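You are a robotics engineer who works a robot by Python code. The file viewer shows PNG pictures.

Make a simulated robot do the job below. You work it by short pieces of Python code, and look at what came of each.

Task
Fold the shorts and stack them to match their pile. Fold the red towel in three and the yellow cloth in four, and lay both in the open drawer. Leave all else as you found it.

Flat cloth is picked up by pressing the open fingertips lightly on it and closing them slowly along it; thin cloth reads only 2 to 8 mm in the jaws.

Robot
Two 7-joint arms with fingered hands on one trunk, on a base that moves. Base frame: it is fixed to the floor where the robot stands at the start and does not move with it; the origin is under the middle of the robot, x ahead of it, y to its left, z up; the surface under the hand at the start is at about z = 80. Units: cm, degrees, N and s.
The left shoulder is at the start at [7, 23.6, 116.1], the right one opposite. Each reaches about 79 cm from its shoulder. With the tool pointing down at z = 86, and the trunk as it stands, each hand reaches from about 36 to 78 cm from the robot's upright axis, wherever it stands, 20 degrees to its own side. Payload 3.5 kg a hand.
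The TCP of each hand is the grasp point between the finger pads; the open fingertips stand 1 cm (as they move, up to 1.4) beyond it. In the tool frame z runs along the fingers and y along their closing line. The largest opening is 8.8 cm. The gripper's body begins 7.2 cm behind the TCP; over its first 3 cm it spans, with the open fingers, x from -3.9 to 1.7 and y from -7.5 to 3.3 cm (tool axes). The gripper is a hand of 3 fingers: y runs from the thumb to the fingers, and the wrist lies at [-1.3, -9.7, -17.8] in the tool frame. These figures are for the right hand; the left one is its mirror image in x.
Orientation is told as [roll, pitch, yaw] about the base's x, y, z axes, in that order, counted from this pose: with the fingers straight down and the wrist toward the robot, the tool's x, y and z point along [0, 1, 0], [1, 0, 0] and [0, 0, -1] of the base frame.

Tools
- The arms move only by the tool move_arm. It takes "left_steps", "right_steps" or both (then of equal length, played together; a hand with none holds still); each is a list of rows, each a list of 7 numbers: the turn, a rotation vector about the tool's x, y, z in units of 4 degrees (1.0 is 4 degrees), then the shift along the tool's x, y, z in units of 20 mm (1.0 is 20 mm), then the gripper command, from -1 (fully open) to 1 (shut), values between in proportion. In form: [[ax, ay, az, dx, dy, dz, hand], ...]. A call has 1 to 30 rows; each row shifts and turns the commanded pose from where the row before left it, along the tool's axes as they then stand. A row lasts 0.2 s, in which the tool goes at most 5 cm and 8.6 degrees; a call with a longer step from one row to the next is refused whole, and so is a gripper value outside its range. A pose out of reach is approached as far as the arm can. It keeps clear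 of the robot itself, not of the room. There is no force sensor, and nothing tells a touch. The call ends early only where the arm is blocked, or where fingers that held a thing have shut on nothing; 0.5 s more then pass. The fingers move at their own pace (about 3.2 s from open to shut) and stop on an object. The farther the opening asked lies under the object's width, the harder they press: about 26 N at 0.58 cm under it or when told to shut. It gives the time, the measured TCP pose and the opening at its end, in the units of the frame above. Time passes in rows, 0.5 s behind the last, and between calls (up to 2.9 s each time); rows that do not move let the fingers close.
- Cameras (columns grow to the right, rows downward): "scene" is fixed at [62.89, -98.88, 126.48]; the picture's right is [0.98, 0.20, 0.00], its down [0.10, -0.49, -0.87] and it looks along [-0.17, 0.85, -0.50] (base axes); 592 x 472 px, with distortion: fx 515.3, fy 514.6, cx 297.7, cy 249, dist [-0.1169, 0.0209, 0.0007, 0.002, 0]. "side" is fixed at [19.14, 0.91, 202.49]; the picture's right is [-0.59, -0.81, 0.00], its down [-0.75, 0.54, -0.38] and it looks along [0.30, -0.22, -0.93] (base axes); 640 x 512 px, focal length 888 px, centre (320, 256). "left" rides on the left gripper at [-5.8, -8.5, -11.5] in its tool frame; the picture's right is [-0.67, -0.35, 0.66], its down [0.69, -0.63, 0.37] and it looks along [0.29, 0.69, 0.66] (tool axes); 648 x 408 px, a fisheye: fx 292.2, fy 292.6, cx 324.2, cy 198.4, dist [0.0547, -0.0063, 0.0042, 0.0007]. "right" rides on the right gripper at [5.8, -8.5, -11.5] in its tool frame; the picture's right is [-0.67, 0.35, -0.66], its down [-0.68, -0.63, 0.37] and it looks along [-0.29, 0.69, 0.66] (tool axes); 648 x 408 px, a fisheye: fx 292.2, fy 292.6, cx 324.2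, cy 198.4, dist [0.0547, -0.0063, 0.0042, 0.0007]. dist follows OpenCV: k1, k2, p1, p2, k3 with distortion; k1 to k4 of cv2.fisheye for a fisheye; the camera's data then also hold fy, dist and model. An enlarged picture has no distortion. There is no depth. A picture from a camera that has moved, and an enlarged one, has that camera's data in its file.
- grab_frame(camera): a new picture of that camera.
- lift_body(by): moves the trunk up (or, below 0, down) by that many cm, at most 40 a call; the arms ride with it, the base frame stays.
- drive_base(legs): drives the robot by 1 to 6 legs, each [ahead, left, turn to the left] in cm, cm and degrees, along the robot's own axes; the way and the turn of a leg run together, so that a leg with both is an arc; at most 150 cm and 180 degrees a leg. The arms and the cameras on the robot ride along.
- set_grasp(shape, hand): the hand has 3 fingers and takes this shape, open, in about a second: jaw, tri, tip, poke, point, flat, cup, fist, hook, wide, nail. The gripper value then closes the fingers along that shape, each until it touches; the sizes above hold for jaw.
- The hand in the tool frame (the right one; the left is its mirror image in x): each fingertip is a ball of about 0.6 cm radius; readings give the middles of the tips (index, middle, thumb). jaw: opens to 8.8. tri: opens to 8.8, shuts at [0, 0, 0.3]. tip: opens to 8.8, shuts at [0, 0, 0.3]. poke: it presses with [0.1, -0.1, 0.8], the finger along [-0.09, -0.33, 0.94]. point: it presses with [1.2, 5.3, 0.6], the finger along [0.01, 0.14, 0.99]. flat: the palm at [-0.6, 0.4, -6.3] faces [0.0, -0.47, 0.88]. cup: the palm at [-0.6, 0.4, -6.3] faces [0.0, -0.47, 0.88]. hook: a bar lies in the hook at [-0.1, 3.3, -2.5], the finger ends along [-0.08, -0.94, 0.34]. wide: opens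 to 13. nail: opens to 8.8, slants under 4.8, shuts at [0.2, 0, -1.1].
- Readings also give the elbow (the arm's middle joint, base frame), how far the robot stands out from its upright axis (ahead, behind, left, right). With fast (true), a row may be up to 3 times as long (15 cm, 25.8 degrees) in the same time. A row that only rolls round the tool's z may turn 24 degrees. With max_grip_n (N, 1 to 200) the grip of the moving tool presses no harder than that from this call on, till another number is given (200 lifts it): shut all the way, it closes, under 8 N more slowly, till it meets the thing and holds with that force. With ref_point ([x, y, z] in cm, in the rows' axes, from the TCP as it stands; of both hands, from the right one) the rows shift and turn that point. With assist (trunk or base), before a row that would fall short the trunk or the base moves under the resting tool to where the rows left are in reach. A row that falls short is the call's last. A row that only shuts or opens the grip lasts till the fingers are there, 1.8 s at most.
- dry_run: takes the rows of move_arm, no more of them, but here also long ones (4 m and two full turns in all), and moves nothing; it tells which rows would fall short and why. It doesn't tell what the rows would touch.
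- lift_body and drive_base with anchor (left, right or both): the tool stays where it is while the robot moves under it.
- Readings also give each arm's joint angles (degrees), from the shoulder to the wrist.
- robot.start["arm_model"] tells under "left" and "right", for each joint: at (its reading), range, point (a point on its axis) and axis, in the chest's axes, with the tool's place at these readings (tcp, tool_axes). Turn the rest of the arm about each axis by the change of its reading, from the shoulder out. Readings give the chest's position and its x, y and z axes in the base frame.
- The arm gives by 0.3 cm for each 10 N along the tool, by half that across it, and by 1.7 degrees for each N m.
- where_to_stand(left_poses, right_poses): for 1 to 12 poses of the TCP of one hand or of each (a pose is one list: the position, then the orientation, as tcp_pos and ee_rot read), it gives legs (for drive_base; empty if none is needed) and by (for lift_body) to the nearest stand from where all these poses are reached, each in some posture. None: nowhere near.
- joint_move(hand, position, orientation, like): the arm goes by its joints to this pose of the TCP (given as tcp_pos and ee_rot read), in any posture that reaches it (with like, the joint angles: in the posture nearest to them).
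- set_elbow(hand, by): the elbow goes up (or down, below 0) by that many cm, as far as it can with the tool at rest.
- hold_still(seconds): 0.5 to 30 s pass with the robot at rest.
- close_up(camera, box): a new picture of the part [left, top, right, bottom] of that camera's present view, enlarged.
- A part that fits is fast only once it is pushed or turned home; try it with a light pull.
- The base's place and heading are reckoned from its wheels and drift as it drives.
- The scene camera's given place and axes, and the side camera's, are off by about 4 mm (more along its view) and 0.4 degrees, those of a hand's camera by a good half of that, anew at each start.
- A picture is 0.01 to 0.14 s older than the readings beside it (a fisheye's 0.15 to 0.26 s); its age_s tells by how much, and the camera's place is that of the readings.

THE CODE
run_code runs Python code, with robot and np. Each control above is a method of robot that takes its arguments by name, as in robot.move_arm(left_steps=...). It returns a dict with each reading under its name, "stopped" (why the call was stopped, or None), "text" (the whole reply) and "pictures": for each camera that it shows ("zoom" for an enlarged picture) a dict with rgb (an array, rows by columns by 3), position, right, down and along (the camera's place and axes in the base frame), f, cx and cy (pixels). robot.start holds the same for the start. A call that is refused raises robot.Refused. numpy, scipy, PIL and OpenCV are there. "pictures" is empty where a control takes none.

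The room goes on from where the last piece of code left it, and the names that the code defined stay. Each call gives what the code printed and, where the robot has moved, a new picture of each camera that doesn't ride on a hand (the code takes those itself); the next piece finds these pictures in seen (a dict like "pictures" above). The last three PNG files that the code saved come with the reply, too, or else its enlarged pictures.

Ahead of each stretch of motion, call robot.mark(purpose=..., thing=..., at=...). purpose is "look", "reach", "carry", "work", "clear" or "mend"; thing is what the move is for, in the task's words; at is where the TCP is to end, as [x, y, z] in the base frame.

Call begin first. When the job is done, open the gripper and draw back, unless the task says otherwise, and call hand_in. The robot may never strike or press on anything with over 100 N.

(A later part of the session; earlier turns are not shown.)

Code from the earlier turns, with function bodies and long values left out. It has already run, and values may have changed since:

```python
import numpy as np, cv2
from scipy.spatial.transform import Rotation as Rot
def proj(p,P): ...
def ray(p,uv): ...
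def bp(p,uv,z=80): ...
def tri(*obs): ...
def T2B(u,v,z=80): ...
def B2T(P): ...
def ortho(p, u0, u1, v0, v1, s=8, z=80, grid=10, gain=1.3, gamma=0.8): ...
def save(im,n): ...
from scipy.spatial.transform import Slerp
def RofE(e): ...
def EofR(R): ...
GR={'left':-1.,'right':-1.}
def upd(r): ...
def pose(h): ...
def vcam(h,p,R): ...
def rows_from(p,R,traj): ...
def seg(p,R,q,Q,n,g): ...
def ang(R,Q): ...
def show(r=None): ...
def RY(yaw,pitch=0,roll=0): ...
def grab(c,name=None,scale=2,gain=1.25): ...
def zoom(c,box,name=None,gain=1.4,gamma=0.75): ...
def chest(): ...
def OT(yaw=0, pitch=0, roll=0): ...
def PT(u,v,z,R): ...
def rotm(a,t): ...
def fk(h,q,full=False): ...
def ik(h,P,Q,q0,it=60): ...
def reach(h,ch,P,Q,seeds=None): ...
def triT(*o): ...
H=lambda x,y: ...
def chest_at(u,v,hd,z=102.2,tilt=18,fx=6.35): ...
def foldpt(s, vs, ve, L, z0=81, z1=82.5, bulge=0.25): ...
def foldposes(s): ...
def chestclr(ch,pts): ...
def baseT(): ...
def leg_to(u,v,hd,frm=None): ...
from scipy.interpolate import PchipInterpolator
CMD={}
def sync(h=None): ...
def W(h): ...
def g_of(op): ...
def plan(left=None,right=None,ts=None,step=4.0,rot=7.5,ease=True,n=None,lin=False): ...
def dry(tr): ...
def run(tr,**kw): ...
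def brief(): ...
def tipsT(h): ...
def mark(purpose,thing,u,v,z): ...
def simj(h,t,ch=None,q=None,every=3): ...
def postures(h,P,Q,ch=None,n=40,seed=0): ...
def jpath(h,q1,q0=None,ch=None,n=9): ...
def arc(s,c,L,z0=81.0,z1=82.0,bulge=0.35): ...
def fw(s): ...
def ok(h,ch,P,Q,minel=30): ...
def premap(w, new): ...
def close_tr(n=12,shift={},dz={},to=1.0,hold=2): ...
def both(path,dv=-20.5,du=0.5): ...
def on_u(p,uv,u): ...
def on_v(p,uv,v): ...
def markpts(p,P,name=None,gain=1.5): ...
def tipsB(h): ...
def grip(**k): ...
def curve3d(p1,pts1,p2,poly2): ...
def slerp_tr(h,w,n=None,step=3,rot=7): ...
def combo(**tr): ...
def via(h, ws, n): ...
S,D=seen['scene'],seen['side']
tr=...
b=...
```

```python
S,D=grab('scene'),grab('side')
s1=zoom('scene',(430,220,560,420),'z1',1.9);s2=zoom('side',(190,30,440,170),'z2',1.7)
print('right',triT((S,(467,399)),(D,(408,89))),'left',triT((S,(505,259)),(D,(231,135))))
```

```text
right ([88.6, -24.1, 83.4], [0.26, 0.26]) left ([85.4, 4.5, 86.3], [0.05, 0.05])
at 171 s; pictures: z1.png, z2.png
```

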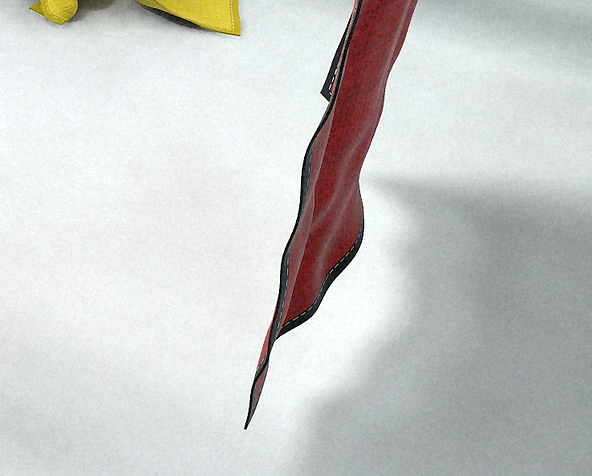

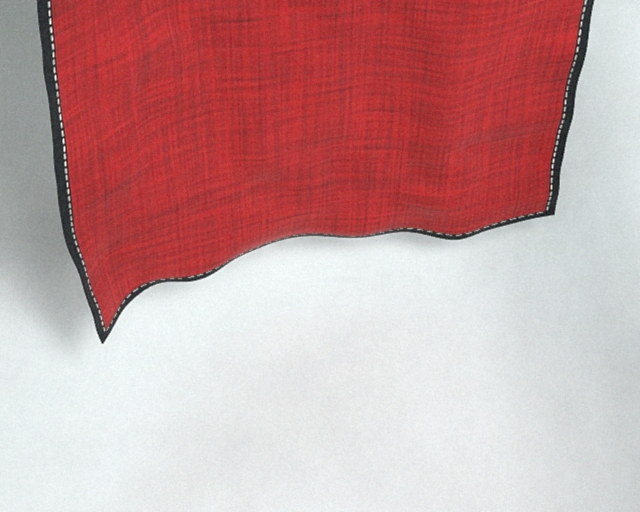

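```python
def pair(path,vl=1,vr=-25,dzl=-2.2,rl=-55,rr=45):
    return dict(left=[(u,vl,z+dzl,0,pit,rl,1) for u,z,pit in path],right=[(u,vr,z,0,pit,rr,1) for u,z,pit in path])
p1=[(70,141.5,-30),(54,141.5,-8),(51.5,141,-5)]
p2=[(52,138,-5),(57,135,-5),(66,127.5,-5),(78,116,-12),(88,106,-22),(92.5,100.5,-30)]
p3=[(88,97.5,-34),(81,91.5,-36),(75.5,86,-36),(73,83.5,-36)]
P=pair(p1+p2+p3)
tr=plan(**P,step=3.5);simj('left',tr['left'],every=6);simj('right',tr['right'],every=6)
if dry(tr):
    mark('work','the red towel: lay it flat',51.5,-25,141)
    run(plan(**pair(p1),step=2.6));brief();S,D=grab('scene'),grab('side')
```

```text
0 [ 88.   1. 139.] [ 93.  17.  -1.  57.  65. -41.  17.] 0.0 [ 54.  23. 117.]
6 [ 67.   1. 139.] [  90.   21.   -1.  102.   78. -109.  100.] 0.0 [ 54.  25. 116.]
12 [ 53.   1. 135.] [  95.   37.  -11.  123.  116. -128.  155.] 0.0 [ 53.  32. 121.]
18 [ 69.   1. 122.] [  69.   13.   -1.  109.   80. -116.  107.] 0.0 [ 51.  25. 104.]
24 [ 84.   1. 108.] [ 60.   6.   1.  78.  59. -68.  49.] 0.0 [48. 23. 99.]
30 [87.  1. 94.] [ 51.   0.   5.  57.  83. -37. -19.] 0.0 [45. 21. 95.]
36 [73.  1. 81.] [ 22.  -8.   2.  75.  93. -40. -40.] 0.0 [32. 20. 87.]
0 [ 88. -25. 141.] [ 89.  47.  -5.  55.  91. -51.   7.] 0.0 [ 51. -36. 120.]
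6 [ 67. -25. 142.] [ 84.  75. -10.  89. 120. -87.  71.] 0.0 [ 41. -46. 123.]
12 [ 53. -25. 137.] [ 68. 103.  -3. 106. 153. -90.  86.] 0.0 [ 28. -51. 126.]
18 [ 69. -25. 125.] [ 63.  79. -14.  98. 124. -80.  72.] 0.0 [ 38. -49. 118.]
24 [ 84. -25. 110.] [ 58.  52. -15.  73. 103. -62.  36.] 0.0 [ 45. -42. 107.]
30 [ 87. -25.  96.] [ 46.  33.  -2.  61. 109. -47. -16.] 0.0 [ 43. -36.  98.]
36 [ 73. -25.  84.] [ 17.  25.   5.  81. 114. -45. -32.] 0.0 [ 30. -36.  89.]
37 rows: every row is in reach
left cmd [ 51.5   1.  138.8  -0.   -5.  -55.    1. ] err [-0.2  -0.02  0.06] 0.4 open 0.0 J [ 104   42  -13  118  121 -126  156] elb [ 51.  33. 126.]
right cmd [ 51.5 -25.  141.    0.   -5.   45.    1. ] err [-0.14  0.15  0.14] 0.5 open 0.27 J [  92   97  -16  100  154 -104   98] elb [ 31. -50. 128.]
at 175 s; pictures: scene, side
```

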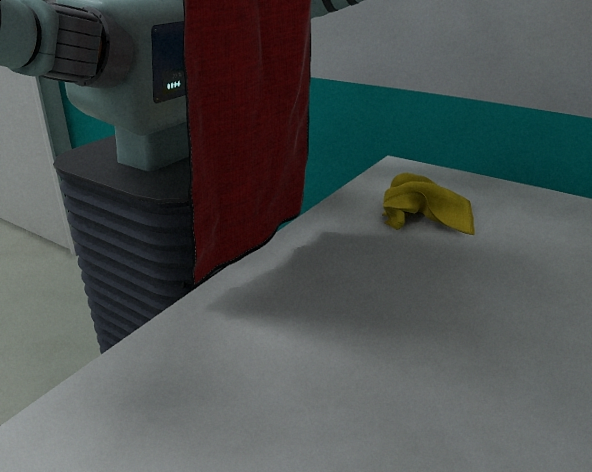

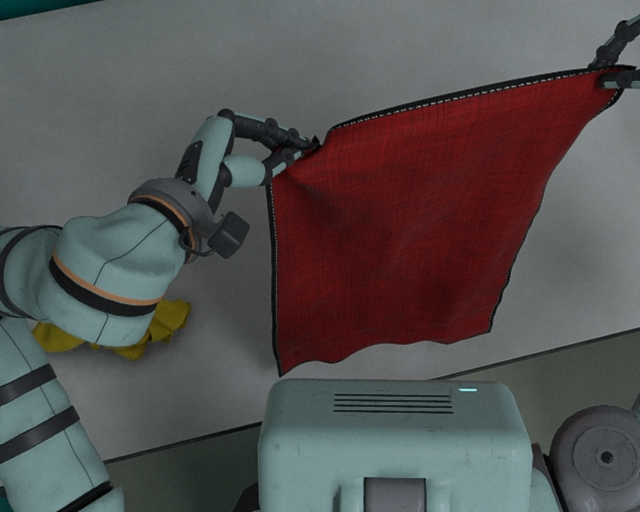

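```python
print('right',triT((S,(195,286)),(D,(492,332))),'left',triT((S,(273,236)),(D,(280,377))))
def wrist(h,w): 
    return B2T(T2B(*w[:3])+OT(*w[3:6])@np.array([1.3 if h=='left' else -1.3,-9.7,-17.8])).round(1)
def pair(path,vl=1,vr=-25,dzl=-2.2):
    return dict(left=[(u,vl,z+dzl,0,pit,rl,1) for u,z,pit,rl,rr in path],right=[(u,vr,z,0,pit,rr,1) for u,z,pit,rl,rr in path])
p2=[(52.5,138,-5,-55,45),(57,134.8,-5,-55,45),(66,127.5,-5,-55,45),(78,116,-8,-55,45),(88,106,-14,-52,45),(92.5,100.8,-18,-50,42)]
P=pair(p2);print([wrist('left',w) for w in P['left']])
tr=plan(**P,step=2.2)
if dry(tr):
    mark('work','the red towel: lay it flat',92.5,-25,100.8)
    run(tr);brief();D=grab('side');save(ortho(D,42,100,-40,20,14,z=80.2,grid=5,gain=1.6),'o1');a=grab('left','left');b=grab('right','right')
```

```text
right ([47.6, -24.1, 83.6], [0.38, 0.38]) left ([46.6, 3.5, 80.1], [3.38, 3.38])
[array([ 42. ,  16.3, 144.1]), array([ 46.5,  16.3, 140.9]), array([ 55.5,  16.3, 133.6]), array([ 67.1,  16.3, 121.5]), array([ 76.2,  15.8, 111.1]), array([ 80. ,  15.5, 105.5])]
28 rows: every row is in reach
left cmd [ 92.5   1.   98.6   0.  -18.  -50.    1. ] err [0.09 0.14 0.17] 0.5 open 0.0 J [ 72  10  -7  36  74 -40  14] elb [ 52.  22. 105.]
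right cmd [ 92.5 -25.  100.8   0.  -18.   42.    1. ] err [0.07 0.14 0.19] 0.2 open 0.2 J [ 71  36 -14  32 105 -57   0] elb [ 51. -33. 109.]
at 184 s; pictures: scene, side, o1.png, left.png, right.png
```

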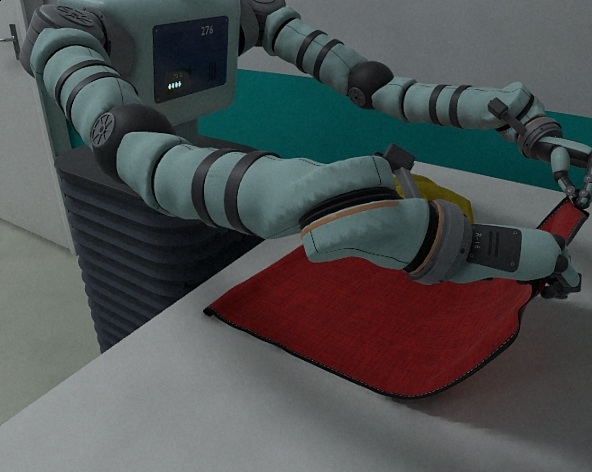

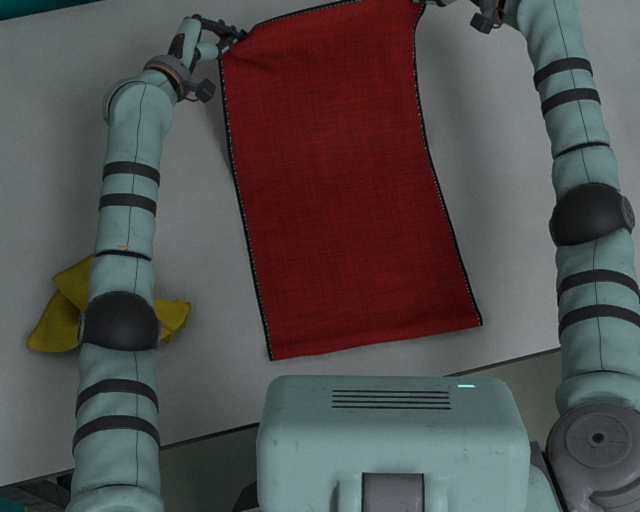

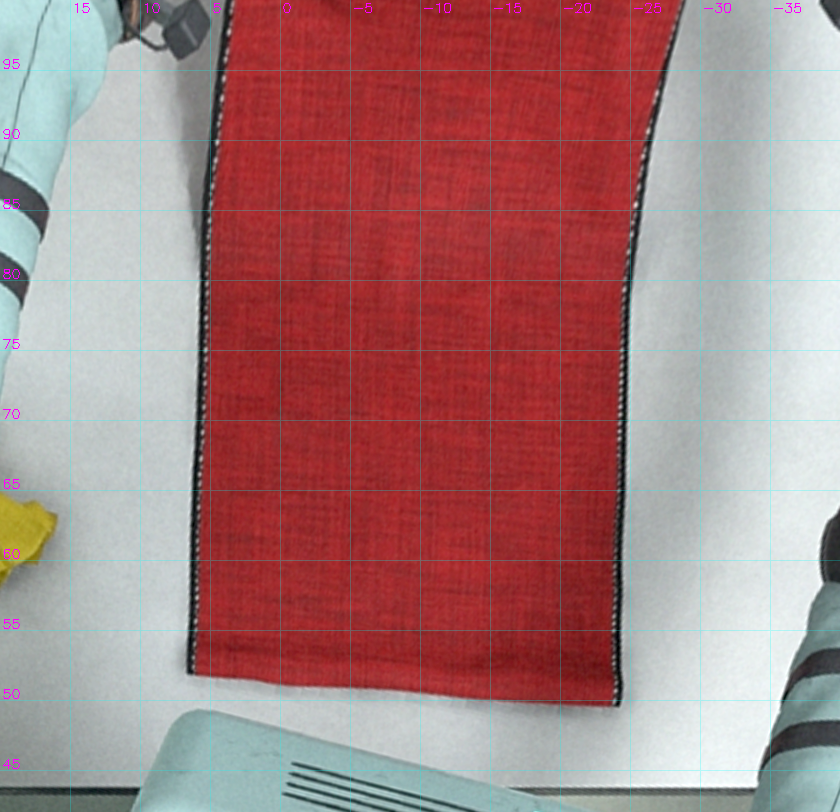

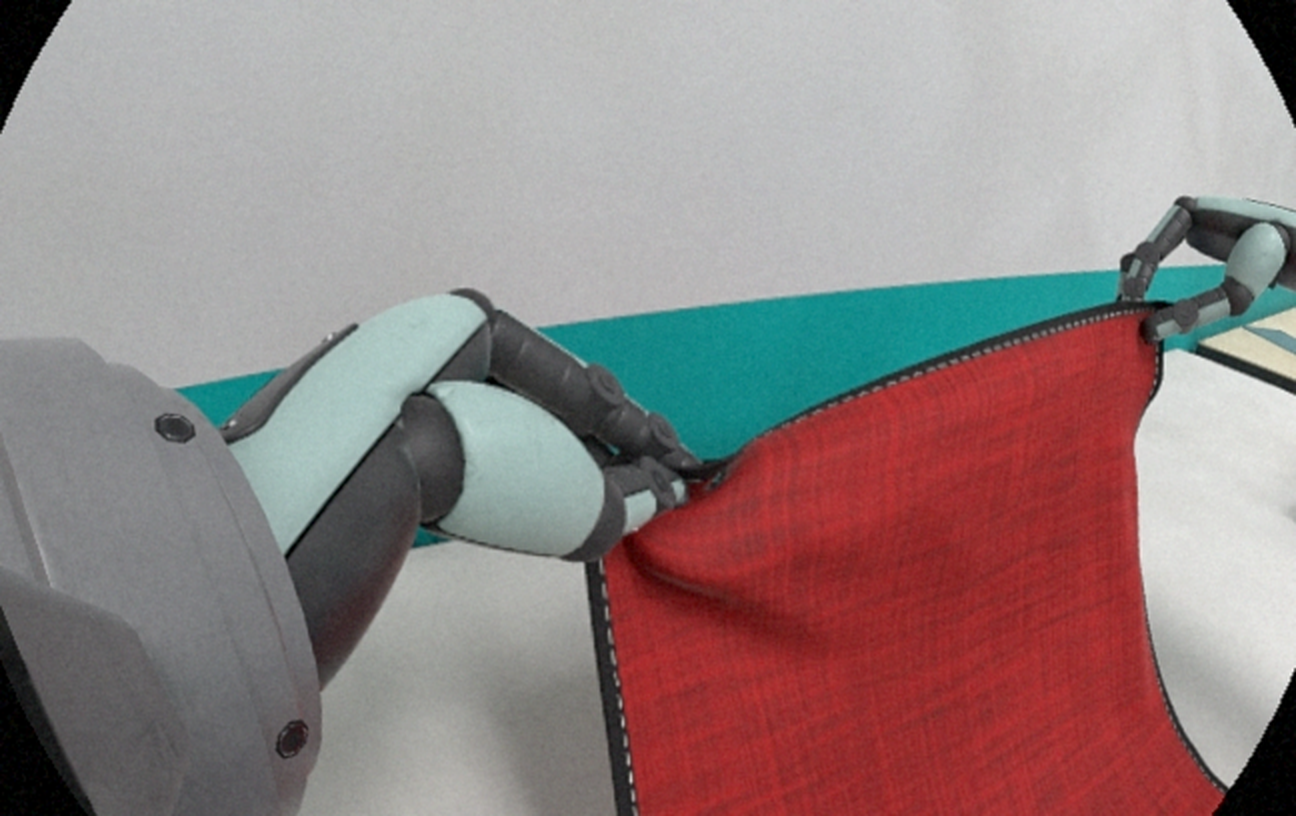

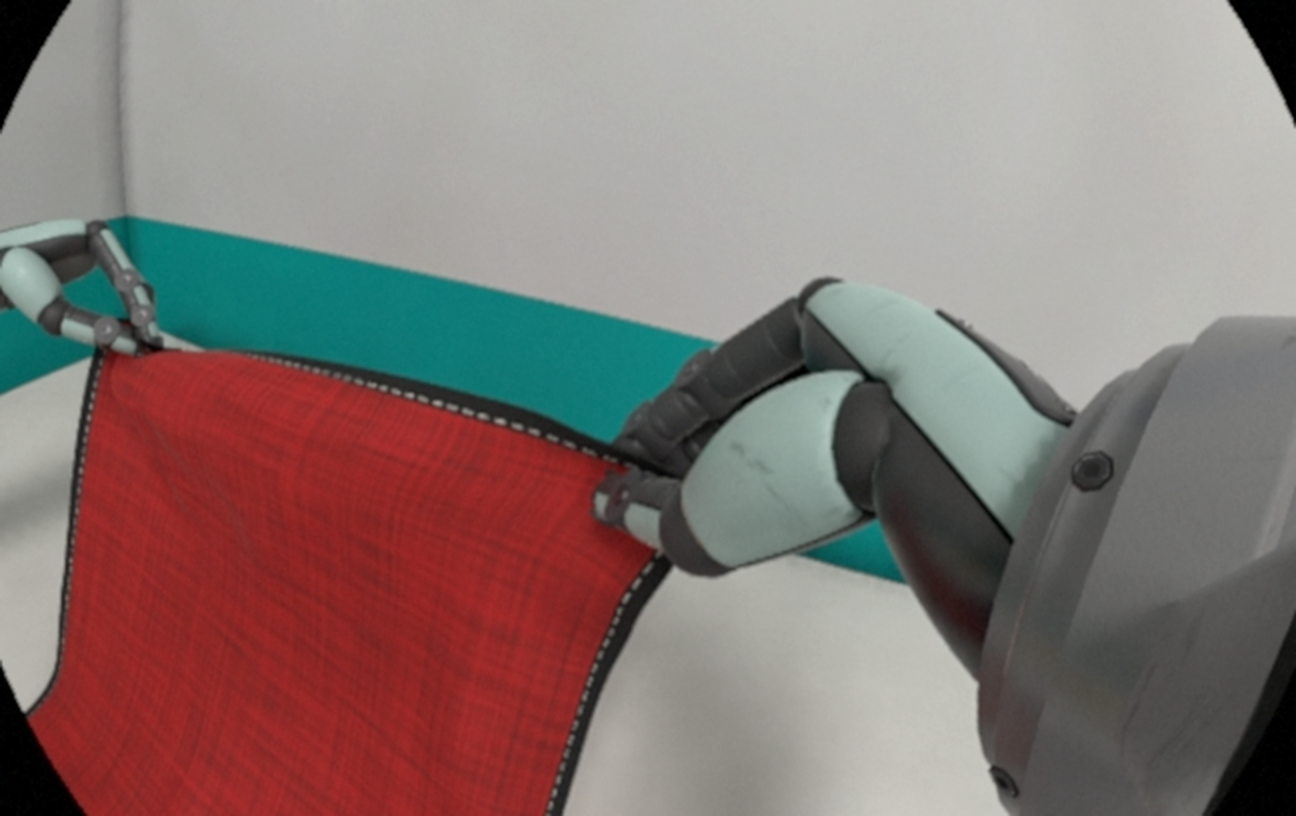

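```python
s1=zoom('scene',(190,260,290,340),'z1',1.9);s2=zoom('side',(250,280,500,380),'z2',1.7)
```

```text
at 184 s; pictures: z1.png, z2.png
```

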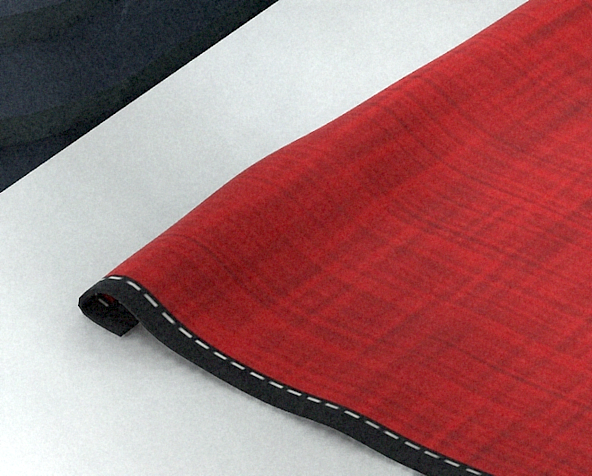

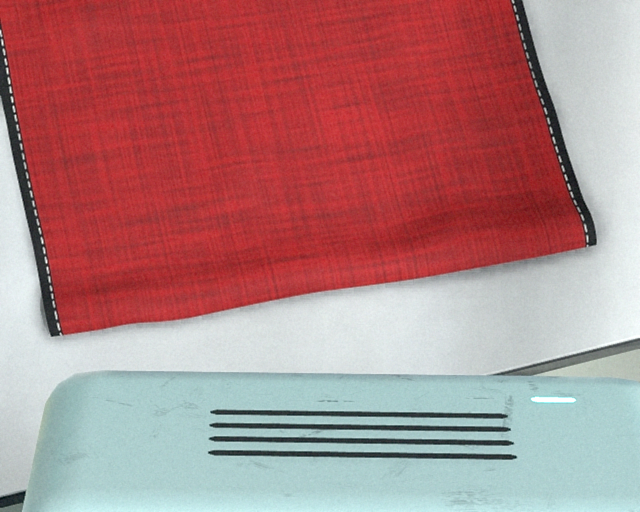

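```python
p=[(92.5,110,-28,-50,42),(92,127,-48,-50,38),(91,139.5,-62,-50,35),(91,140.5,-62,-50,35)]
tr=plan(**pair(p,dzl=-2.0),step=2.4)
if dry(tr):
    mark('mend','the red towel: free its tucked end',91,-25,140.5)
    run(tr);brief()
    s1=zoom('scene',(430,220,560,420),'z1',1.9);s2=zoom('side',(190,30,440,170),'z2',1.7)
```

```text
18 rows: every row is in reach
left cmd [ 91.    1.  138.5   0.  -62.  -50.    1. ] err [0.01 0.17 0.19] 0.3 open 0.0 J [ 97  18  -4  44  78 -32  -3] elb [ 54.  23. 119.]
right cmd [ 91.  -25.  140.5   0.  -62.   35.    1. ] err [-0.08  0.19  0.23] 0.3 open 0.16 J [ 93  44  -8  45  96 -45  -6] elb [ 51. -34. 121.]
at 188 s; pictures: scene, side, z1.png, z2.png
```

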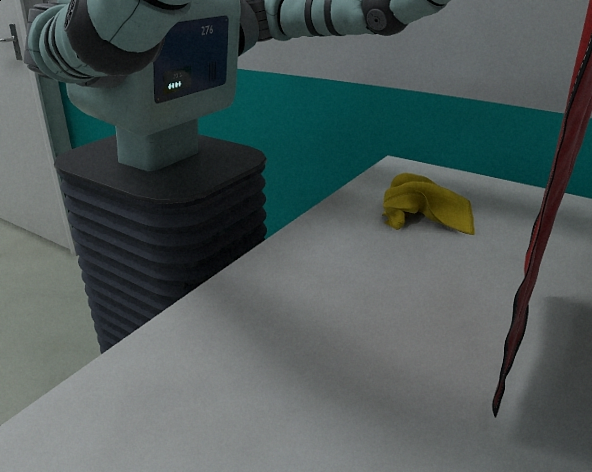

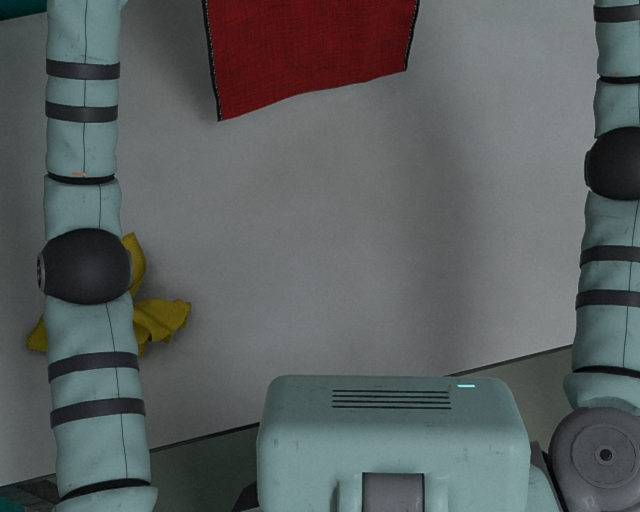

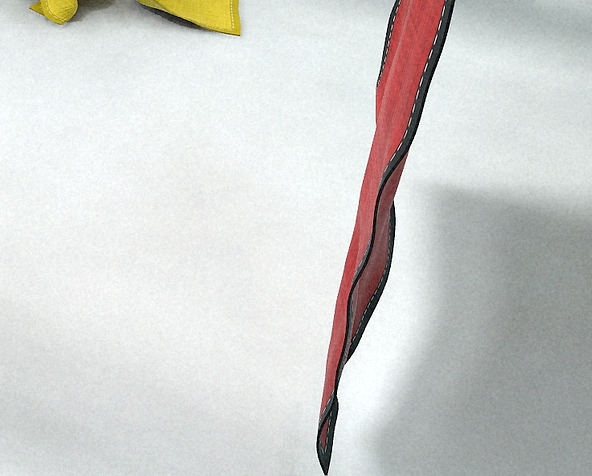

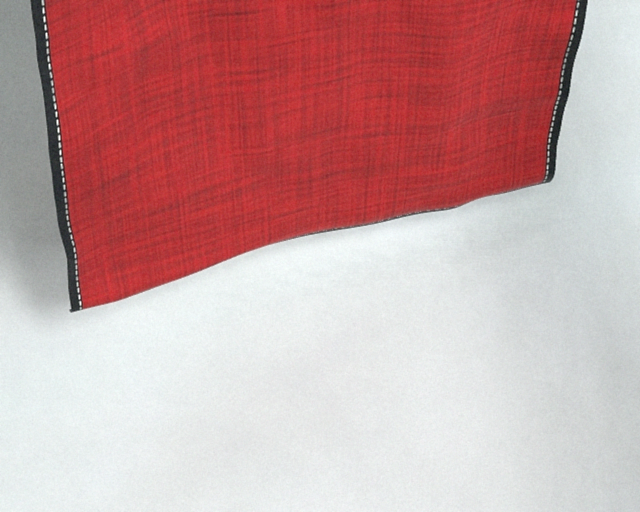

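```python
q1=[(89,138,-60,-50,35),(84.5,134.8,-54,-52,37),(78,129.5,-42,-54,40)]
q2=[(66,117.5,-22,-56,45),(55,106,-4,-58,48),(50,100.2,6,-58,48)]
q3=[(55,96.8,14,-58,50),(61.5,91,22,-58,52),(66.5,85.8,28,-58,55),(68.8,83,30,-58,55)]
P=pair(q1+q2+q3,dzl=-1.5)
if dry(plan(**P,step=3.4)):
    mark('work','the red towel: lay it flat',50,-25,100)
    run(plan(**pair(q1,dzl=-1.7),step=1.4));brief()
    s1=zoom('scene',(400,220,592,450),'z1',1.9);s2=zoom('side',(190,30,440,230),'z2',1.7)
```

```text
26 rows: left hand would fall short: row 16, 17 (row 16: joint 4 at its end (1 is at the shoulder); short by 1.8 cm and 2.0 degrees; another posture of the arm reaches the last pose; with assist the robot looks for a place from which the rows are in reach)
at 190 s; pictures: scene, side
```

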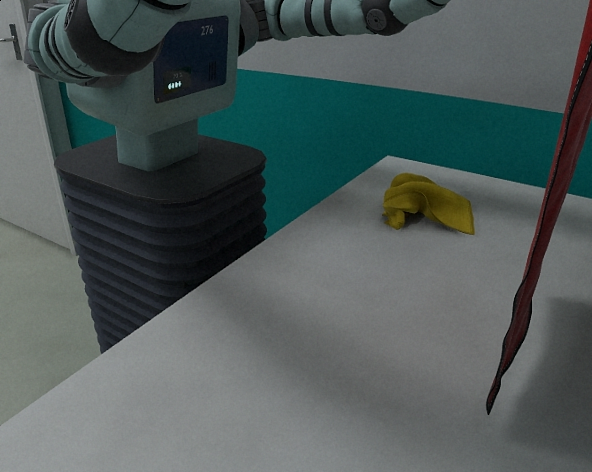

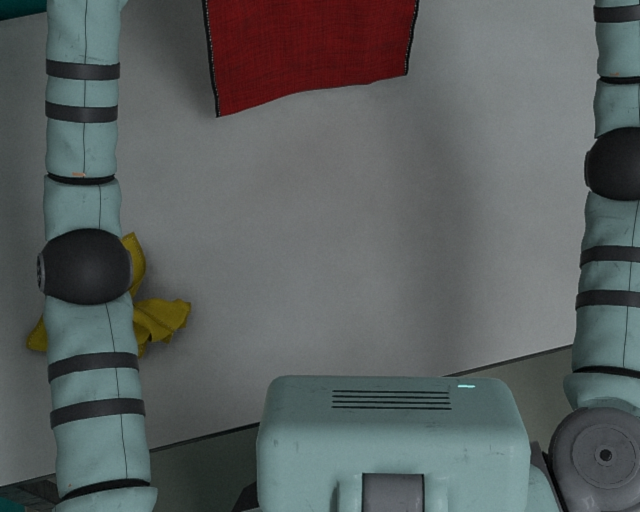

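```python
q2=[(66,117.5,-15,-56,45),(55,106,12,-58,48),(50.5,100.4,28,-58,48)]
q3=[(55,96.8,30,-58,50),(61.5,91,30,-58,52),(66.5,85.8,30,-58,55),(68.8,83,30,-58,55)]
P=pair(q1+q2+q3,dzl=-1.5)
if dry(plan(**P,step=3.4)):
    mark('work','the red towel: lay it flat',50,-25,100)
    run(plan(**pair(q1,dzl=-1.7),step=1.4));brief()
    s1=zoom('scene',(400,220,592,450),'z1',1.9);s2=zoom('side',(190,30,440,230),'z2',1.7)
```

```text
26 rows: every row is in reach
left cmd [ 78.    1.  127.8   0.  -42.  -54.    1. ] err [-0.13  0.14  0.15] 0.5 open 0.0 J [ 70  18  -5  98  56 -67  60] elb [ 52.  27. 105.]
right cmd [ 78.  -25.  129.5   0.  -42.   40.    1. ] err [-0.07  0.18  0.21] 0.3 open 0.16 J [ 64  67 -11  94  94 -52  44] elb [ 42. -46. 114.]
at 194 s; pictures: scene, side, z1.png, z2.png
```

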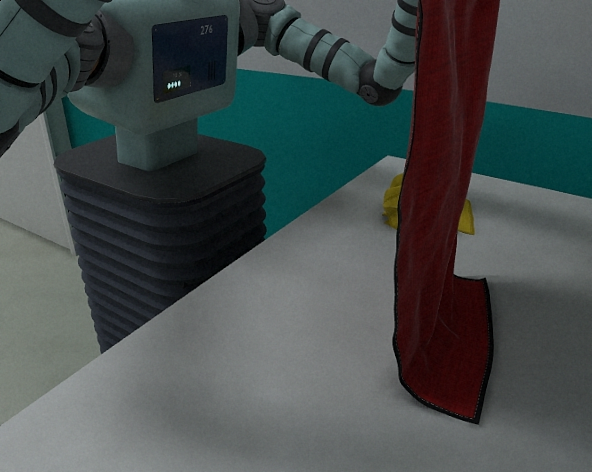

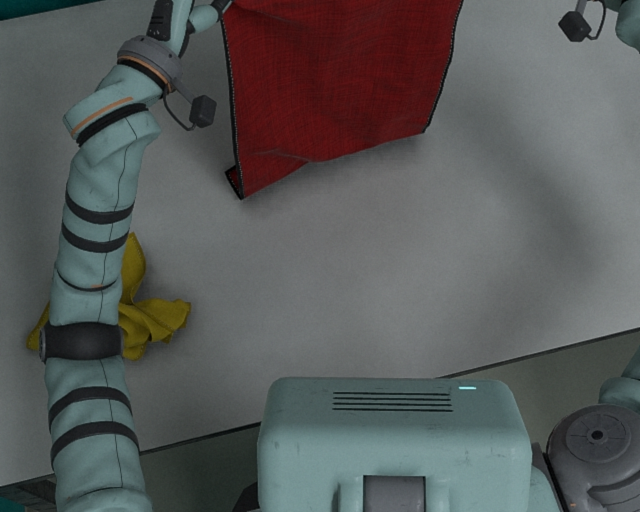

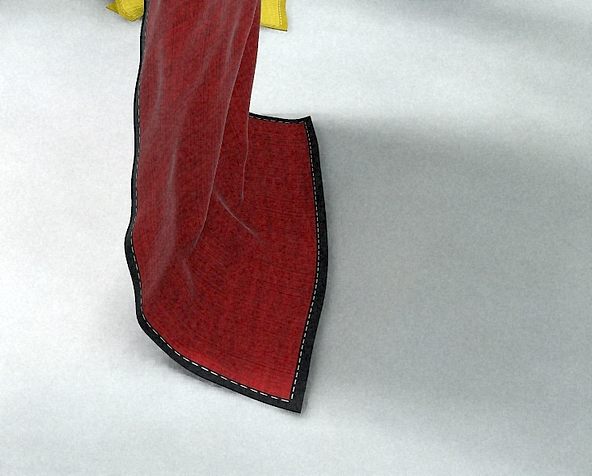

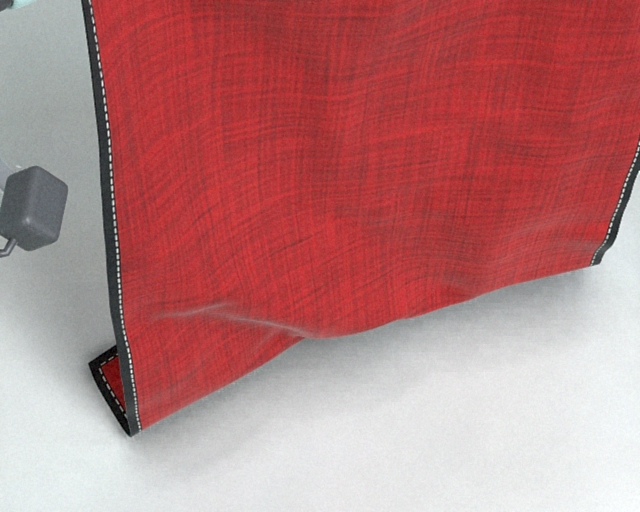

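```python
S,D=seen['scene'],seen['side']
print(triT((s1,(311,116)),(s2,(89,363))),B2T(bp(s1,[(301,413),(326,270),(311,116)],80.4)),B2T(bp(s1,[(230,392),(180,368)],80.3)),B2T(bp(s2,[(131,436)],80.5)))
```

```text
([82.8, 6.7, 80.7], [0.2, 0.2]) [[ 90.83 -23.94  80.4 ]
 [ 88.85 -11.    80.4 ]
 [ 82.81   7.48  80.4 ]] [[ 86.92 -24.56  80.3 ]
 [ 83.81 -24.41  80.3 ]] [[77.3   5.21 80.5 ]]
at 194 s; pictures: none, as the robot has not moved
```

```python
def pair(path,vl=1,vr=-25,dzl=-2.2,dul=0):
    return dict(left=[(u+dul,vl,z+dzl,0,pit,rl,1) for u,z,pit,rl,rr in path],right=[(u,vr,z,0,pit,rr,1) for u,z,pit,rl,rr in path])
tr=plan(**pair([(85,136,-54,-56,37),(91,140,-62,-58,35)],dzl=-3.6,dul=0.5,vr=-24.8),step=1.6)
if dry(tr):
    mark('mend','the red towel: square its far end',91,-25,140)
    run(tr);brief()
    s1=zoom('scene',(430,220,560,440),'z1',1.9);s2=zoom('side',(190,30,440,170),'z2',1.7)
```

```text
12 rows: every row is in reach
left cmd [ 91.5   1.  136.4  -0.  -62.  -58.    1. ] err [0.01 0.06 0.24] 0.4 open 0.0 J [ 97  15   5  35  99 -38 -26] elb [ 54.  22. 119.]
right cmd [ 91.  -24.8 140.    0.  -62.   35.    1. ] err [-0.04  0.08  0.21] 0.2 open 0.16 J [ 92  45  -9  47  96 -44  -6] elb [ 51. -34. 121.]
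at 198 s; pictures: scene, side, z1.png, z2.png
```

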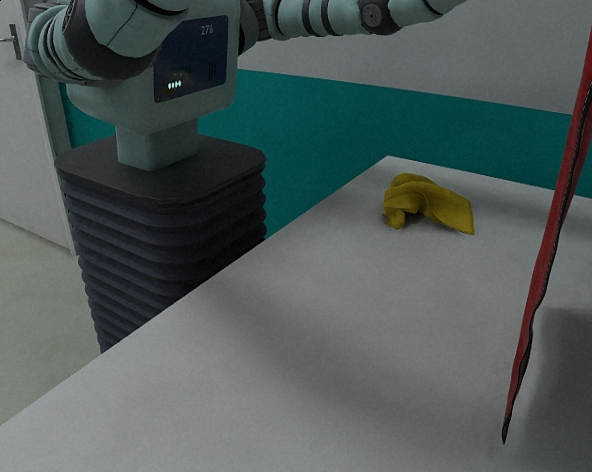

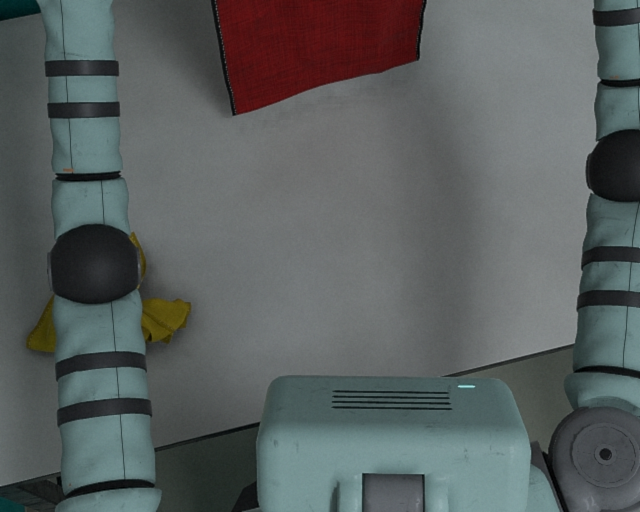

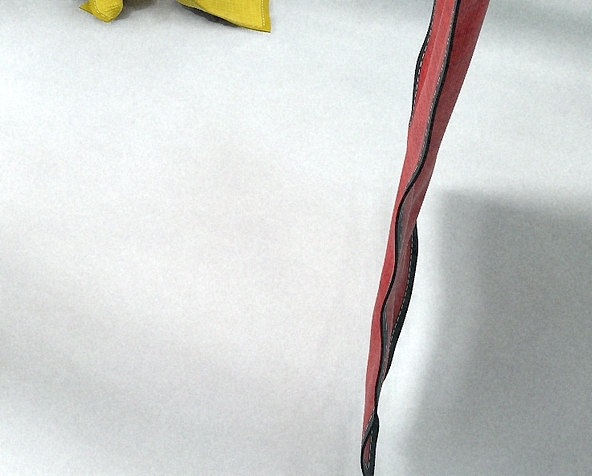

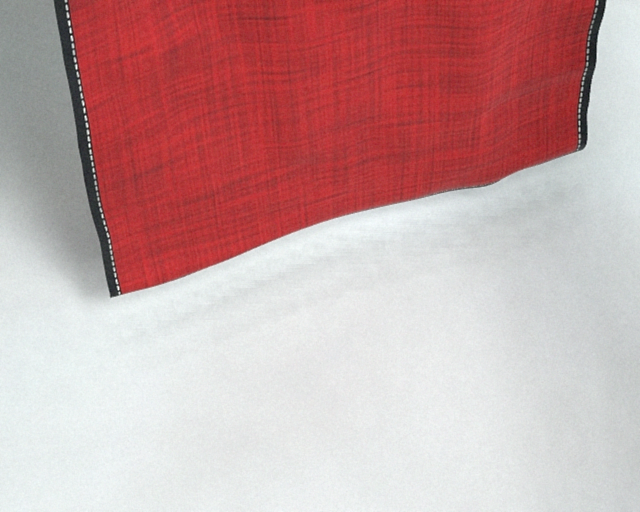

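```python
S,D=grab('scene'),grab('side')
def redmask(p):
    r=p['rgb'].astype(int);return (r[...,0]>r[...,1]*1.6+10)|(r.sum(-1)<70)
print('right',triT((seen['scene'],(504,444)),(seen['side'],(419,61))))
print('left',triT((s1,(416,226)),(s2,(110,297))),[B2T(bp(s2,[(110,297)],z)).round(1).tolist() for z in(81,83,85)])
print(curve3d(s2,[(110,297),(200,274),(300,232),(400,203),(490,185)],s1,[(416,226),(417,260),(408,310),(392,360),(381,390),(377,420),(375,470)]))
s1=zoom('scene',(480,250,560,450),'z1',1.9)
```

```text
right ([93.9, -27.5, 82.5], [0.33, 0.33])
left ([93.4, 3.1, 77.7], [0.32, 0.32]) [[[91.8, 3.3, 81.0]], [[90.5, 3.4, 83.0]], [[89.3, 3.5, 85.0]]]
[[ 93.4    3.1   77.7    0.64]
 [ 94.1   -2.7   77.7    0.02]
 [ 94.4   -9.4   79.4    0.02]
 [ 94.5  -15.9   80.2    0.01]
 [ 95.3  -22.1   78.8    0.11]]
at 200 s; pictures: z1.png
```

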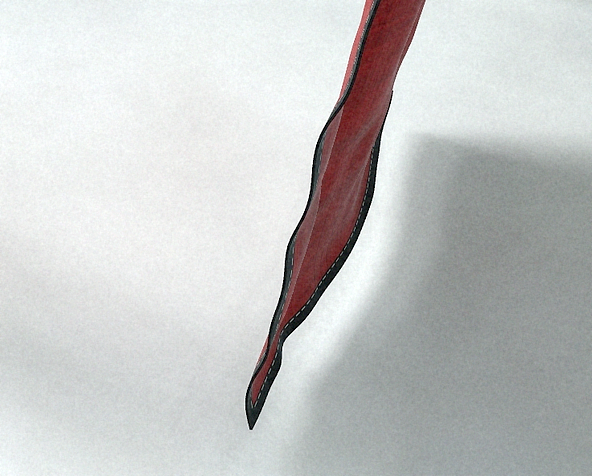

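```python
upd(robot.hold_still(seconds=2.0))
q1=[(90,137.4,-60,-58,35),(85.5,134,-54,-58,37),(78,128,-42,-58,40)]
mark('work','the red towel: lay it flat',50.5,-24.8,100)
run(plan(**pair(q1,dzl=-3.6,dul=0.7,vr=-24.8),step=1.3));brief()
s1=zoom('scene',(380,220,592,470),'z1',1.9);s2=zoom('side',(190,30,460,230),'z2',1.7)
```

```text
left cmd [ 78.7   1.  124.4   0.  -42.  -58.    1. ] err [-0.16  0.13  0.14] 0.7 open 0.0 J [ 64  19  -7  97  58 -56  54] elb [ 50.  28. 102.]
right cmd [ 78.  -24.8 128.    0.  -42.   40.    1. ] err [-0.13  0.09  0.18] 0.4 open 0.16 J [ 60  66 -10  95  93 -51  44] elb [ 42. -46. 113.]
at 206 s; pictures: scene, side, z1.png, z2.png
```

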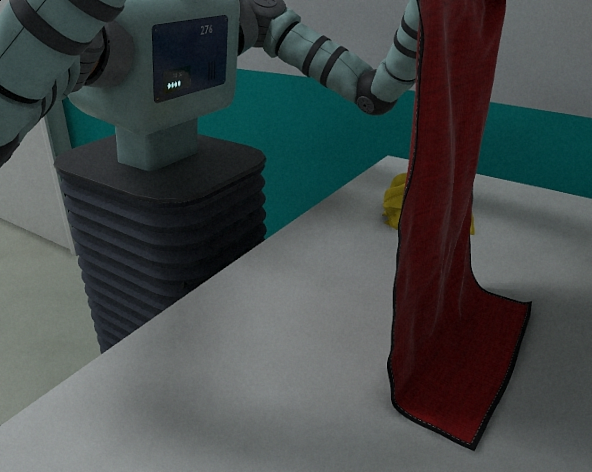

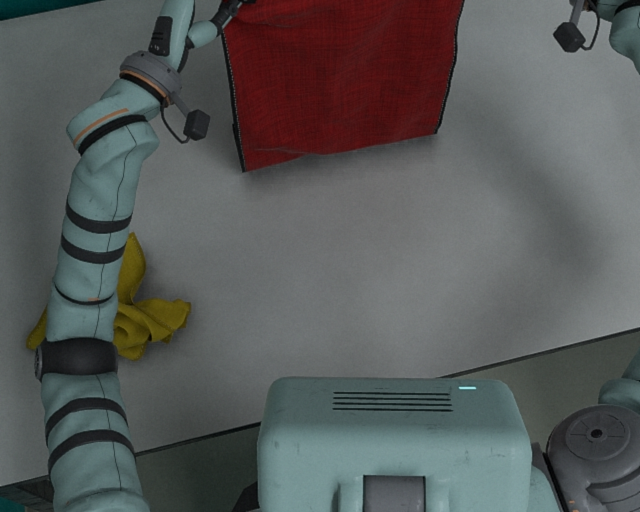

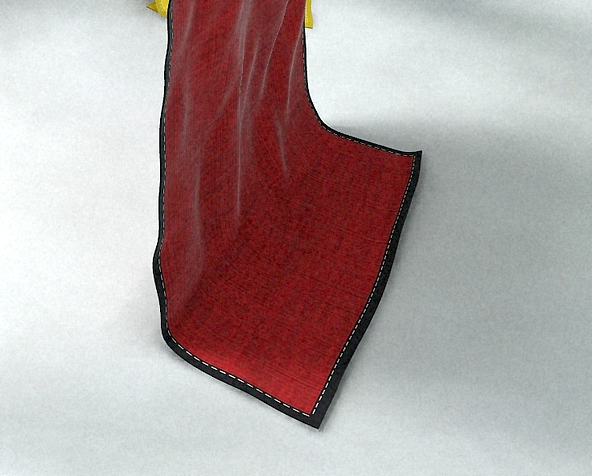

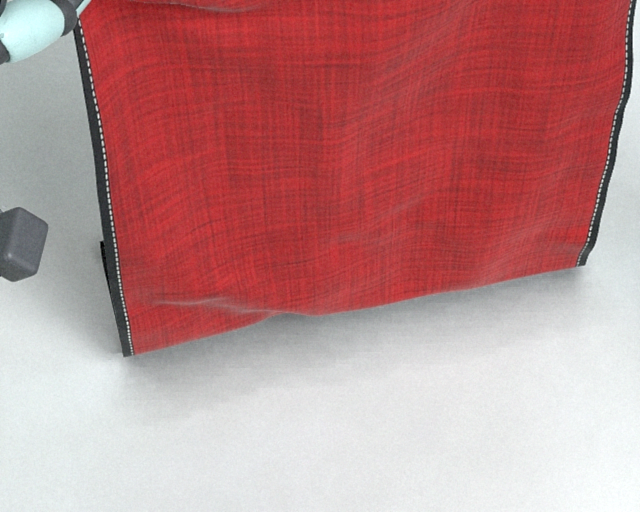

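```python
print(B2T(bp(s1,[(320,429),(378,300),(421,152)],80.4)),B2T(bp(s1,[(250,396),(200,371),(360,139)],80.2)),triT((s1,(421,152)),(s2,(101,242))))
q2=[(66,116.5,-15,-60,45),(56,106.3,12,-62,48),(51,100.8,28,-62,48)]
tr=plan(**pair(q2,dzl=-3.5,dul=0.3,vr=-24.8),step=2.0)
if dry(tr):
    run(tr);brief();D=grab('side');S=grab('scene');save(np.hstack([ortho(D,42,100,-36,14,12,z=80.2,grid=5,gain=1.6),ortho(S,42,100,-36,14,12,z=80.2,grid=5,gain=1.6)]),'o1')
    a=grab('left','left');b=grab('right','right')
```

```text
[[ 91.61 -27.81  80.4 ]
 [ 91.95 -15.26  80.4 ]
 [ 90.85   4.36  80.4 ]] [[ 87.34 -27.58  80.2 ]
 [ 84.06 -27.43  80.2 ]
 [ 86.03   3.81  80.2 ]] ([90.7, 3.7, 80.7], [0.17, 0.17])
21 rows: every row is in reach
left cmd [ 51.3   1.   97.3   0.   28.  -62.    1. ] err [0.02 0.07 0.09] 0.5 open 0.0 J [  23   20  -22  140   77 -105  128] elb [33. 33. 88.]
right cmd [ 51.  -24.8 100.8   0.   28.   48.    1. ] err [-0.07  0.19  0.23] 0.3 open 0.12 J [ -7  88  15 129 129 -66  75] elb [ 22. -53. 114.]
at 213 s; pictures: scene, side, o1.png, left.png, right.png
```

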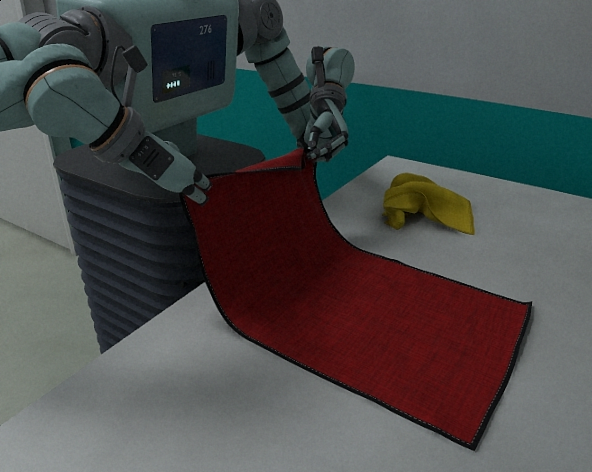

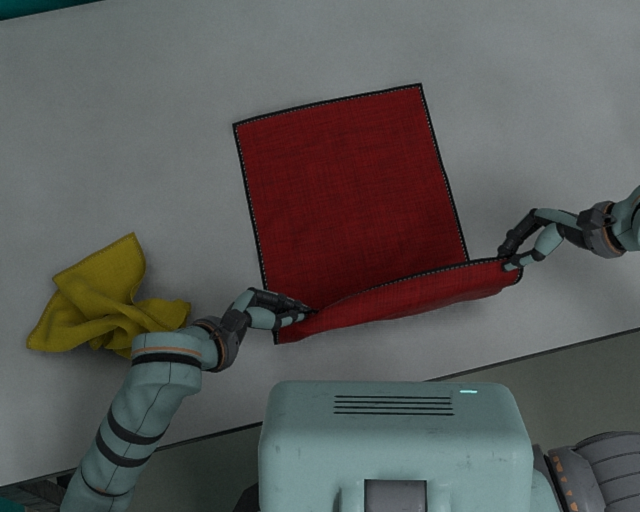

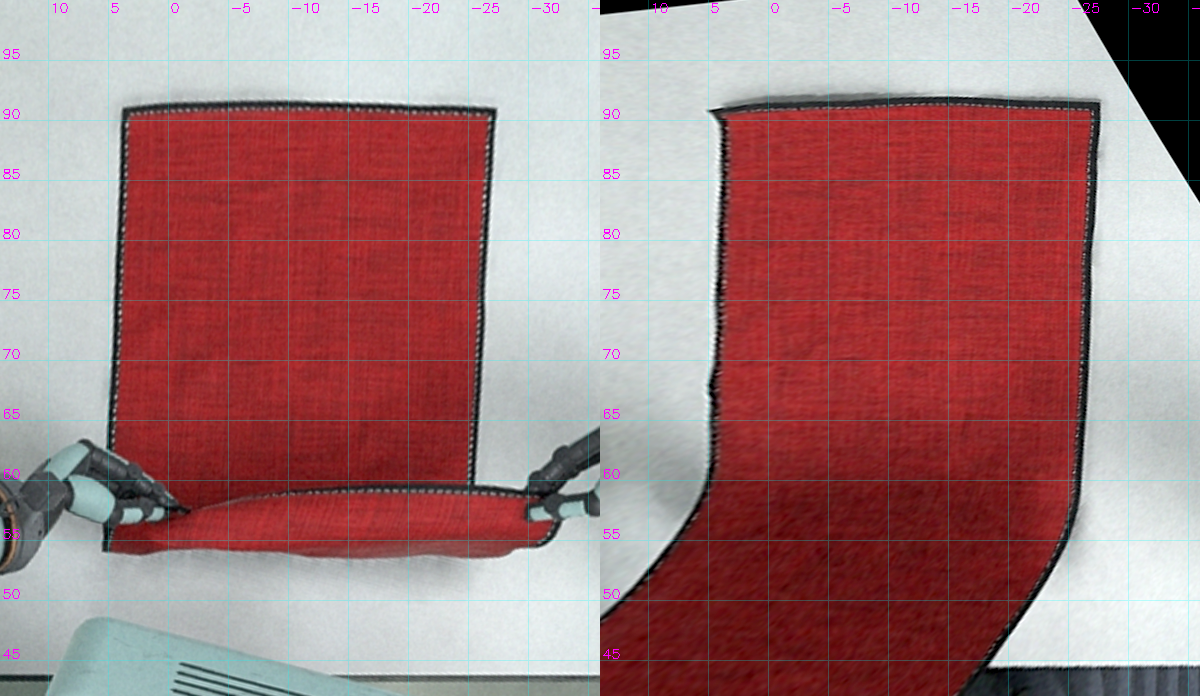

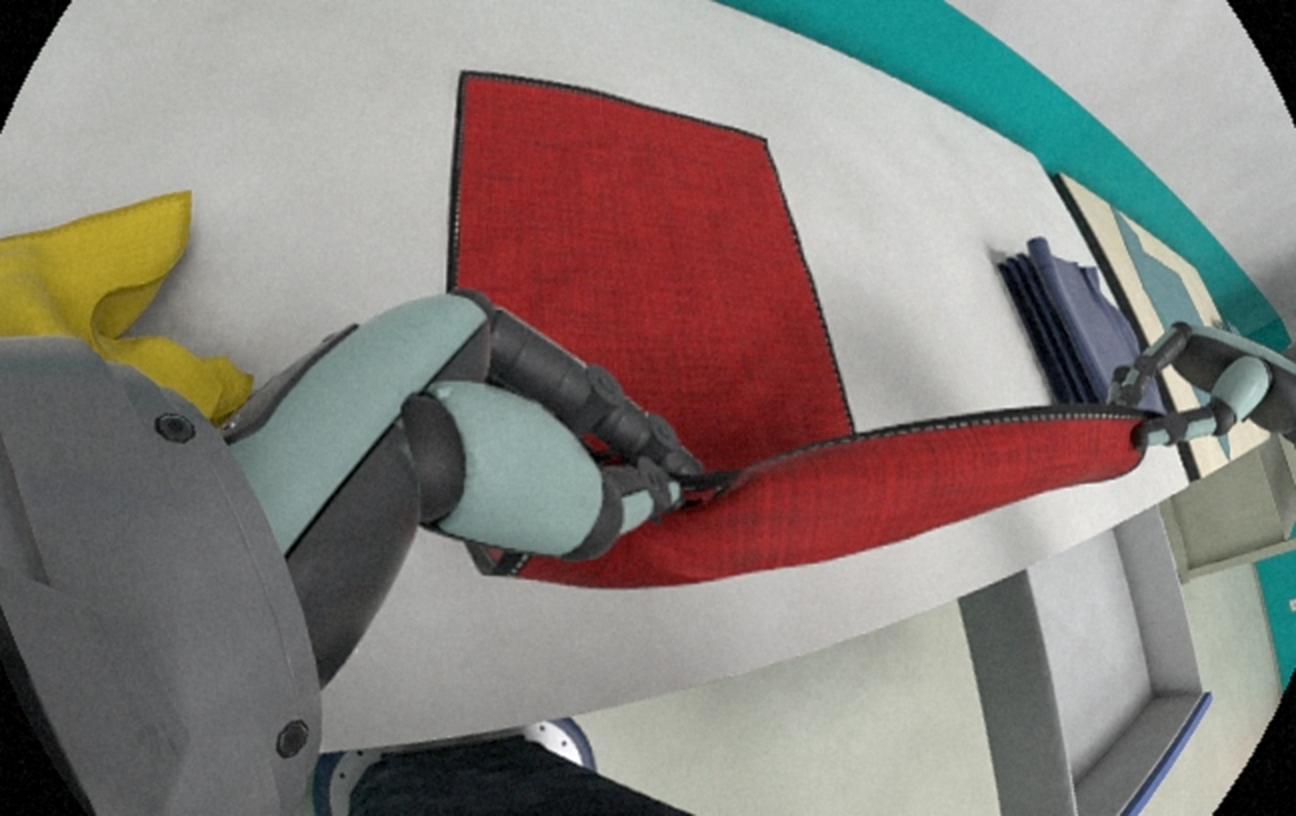

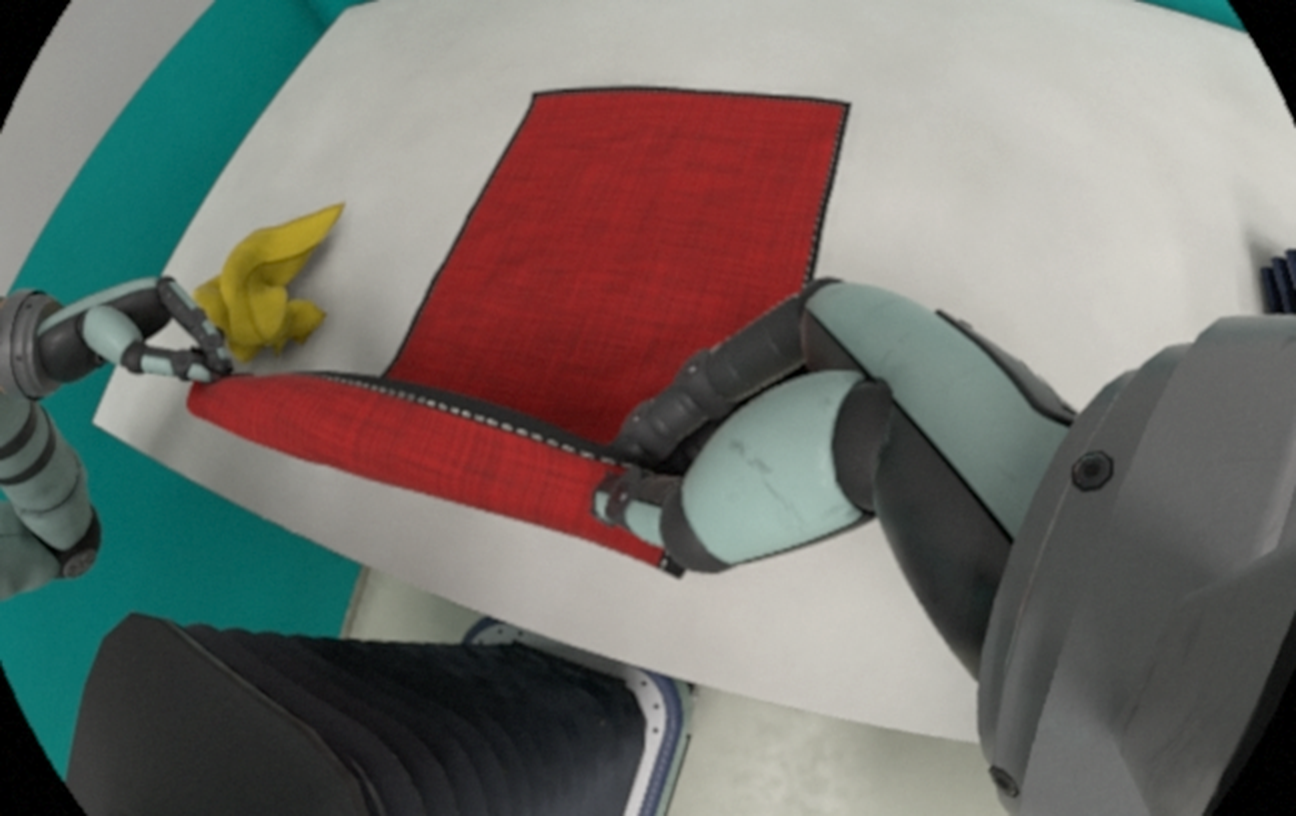

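```python
mark('work','the red towel: first third over',68,-23.5,83)
upd(robot.set_elbow(hand='left',by=12));brief()
Lw=[(54.5,1.6,93.8,0,30,-62,1),(59.5,2.1,89,0,30,-62,1),(63.3,2.3,85,0,30,-60,1),(65.2,2.3,83,0,30,-60,1)]
Rw=[(55.3,-24.2,97,0,30,50,1),(61.3,-23.7,91.2,0,30,52,1),(65.8,-23.5,86,0,30,55,1),(68,-23.5,83,0,30,55,1)]
tr=plan(left=Lw,right=Rw,step=1.8);simj('left',tr['left'],every=5)
if dry(tr):
    run(tr);brief();D=grab('side');S=grab('scene');save(np.hstack([ortho(D,42,100,-36,14,12,z=80.5,grid=5,gain=1.6),ortho(S,42,100,-36,14,12,z=80.5,grid=5,gain=1.6)]),'o1')
    a=grab('left','left');b=grab('right','right')
```

```text
left cmd [ 51.3   1.   97.3   0.   28.  -62.    1. ] err [0.03 0.09 0.09] 0.5 open 0.0 J [ 41  50 -44 141  66 -72 141] elb [ 40.  44. 100.]
right cmd [ 51.  -24.8 100.8   0.   28.   48.    1. ] err [-0.09  0.23  0.24] 0.3 open 0.12 J [ -7  88  15 129 129 -66  75] elb [ 22. -53. 114.]
0 [52.  1. 97.] [ 41.  49. -44. 138.  67. -70. 138.] 0.0 [ 40.  44. 100.]
5 [57.  2. 92.] [ 39.  48. -46. 124.  69. -59. 122.] 0.0 [39. 44. 98.]
10 [62.  2. 86.] [ 41.  44. -49. 107.  74. -51. 105.] 0.0 [41. 42. 98.]
14 [65.  2. 83.] [ 43.  40. -50.  95.  79. -47.  94.] 0.0 [42. 40. 97.]
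15 rows: every row is in reach
left cmd [ 65.2   2.3  83.    0.   30.  -60.    1. ] err [0.07 0.18 0.14] 0.5 open 0.0 J [ 43  40 -50  97  78 -47  95] elb [41. 40. 97.]
right cmd [ 68.  -23.5  83.   -0.   30.   55.    1. ] err [0.01 0.06 0.24] 0.4 open 0.12 J [ 33  53 -27  81 116 -69  56] elb [ 36. -45. 100.]
at 218 s; pictures: scene, side, o1.png, left.png, right.png
```

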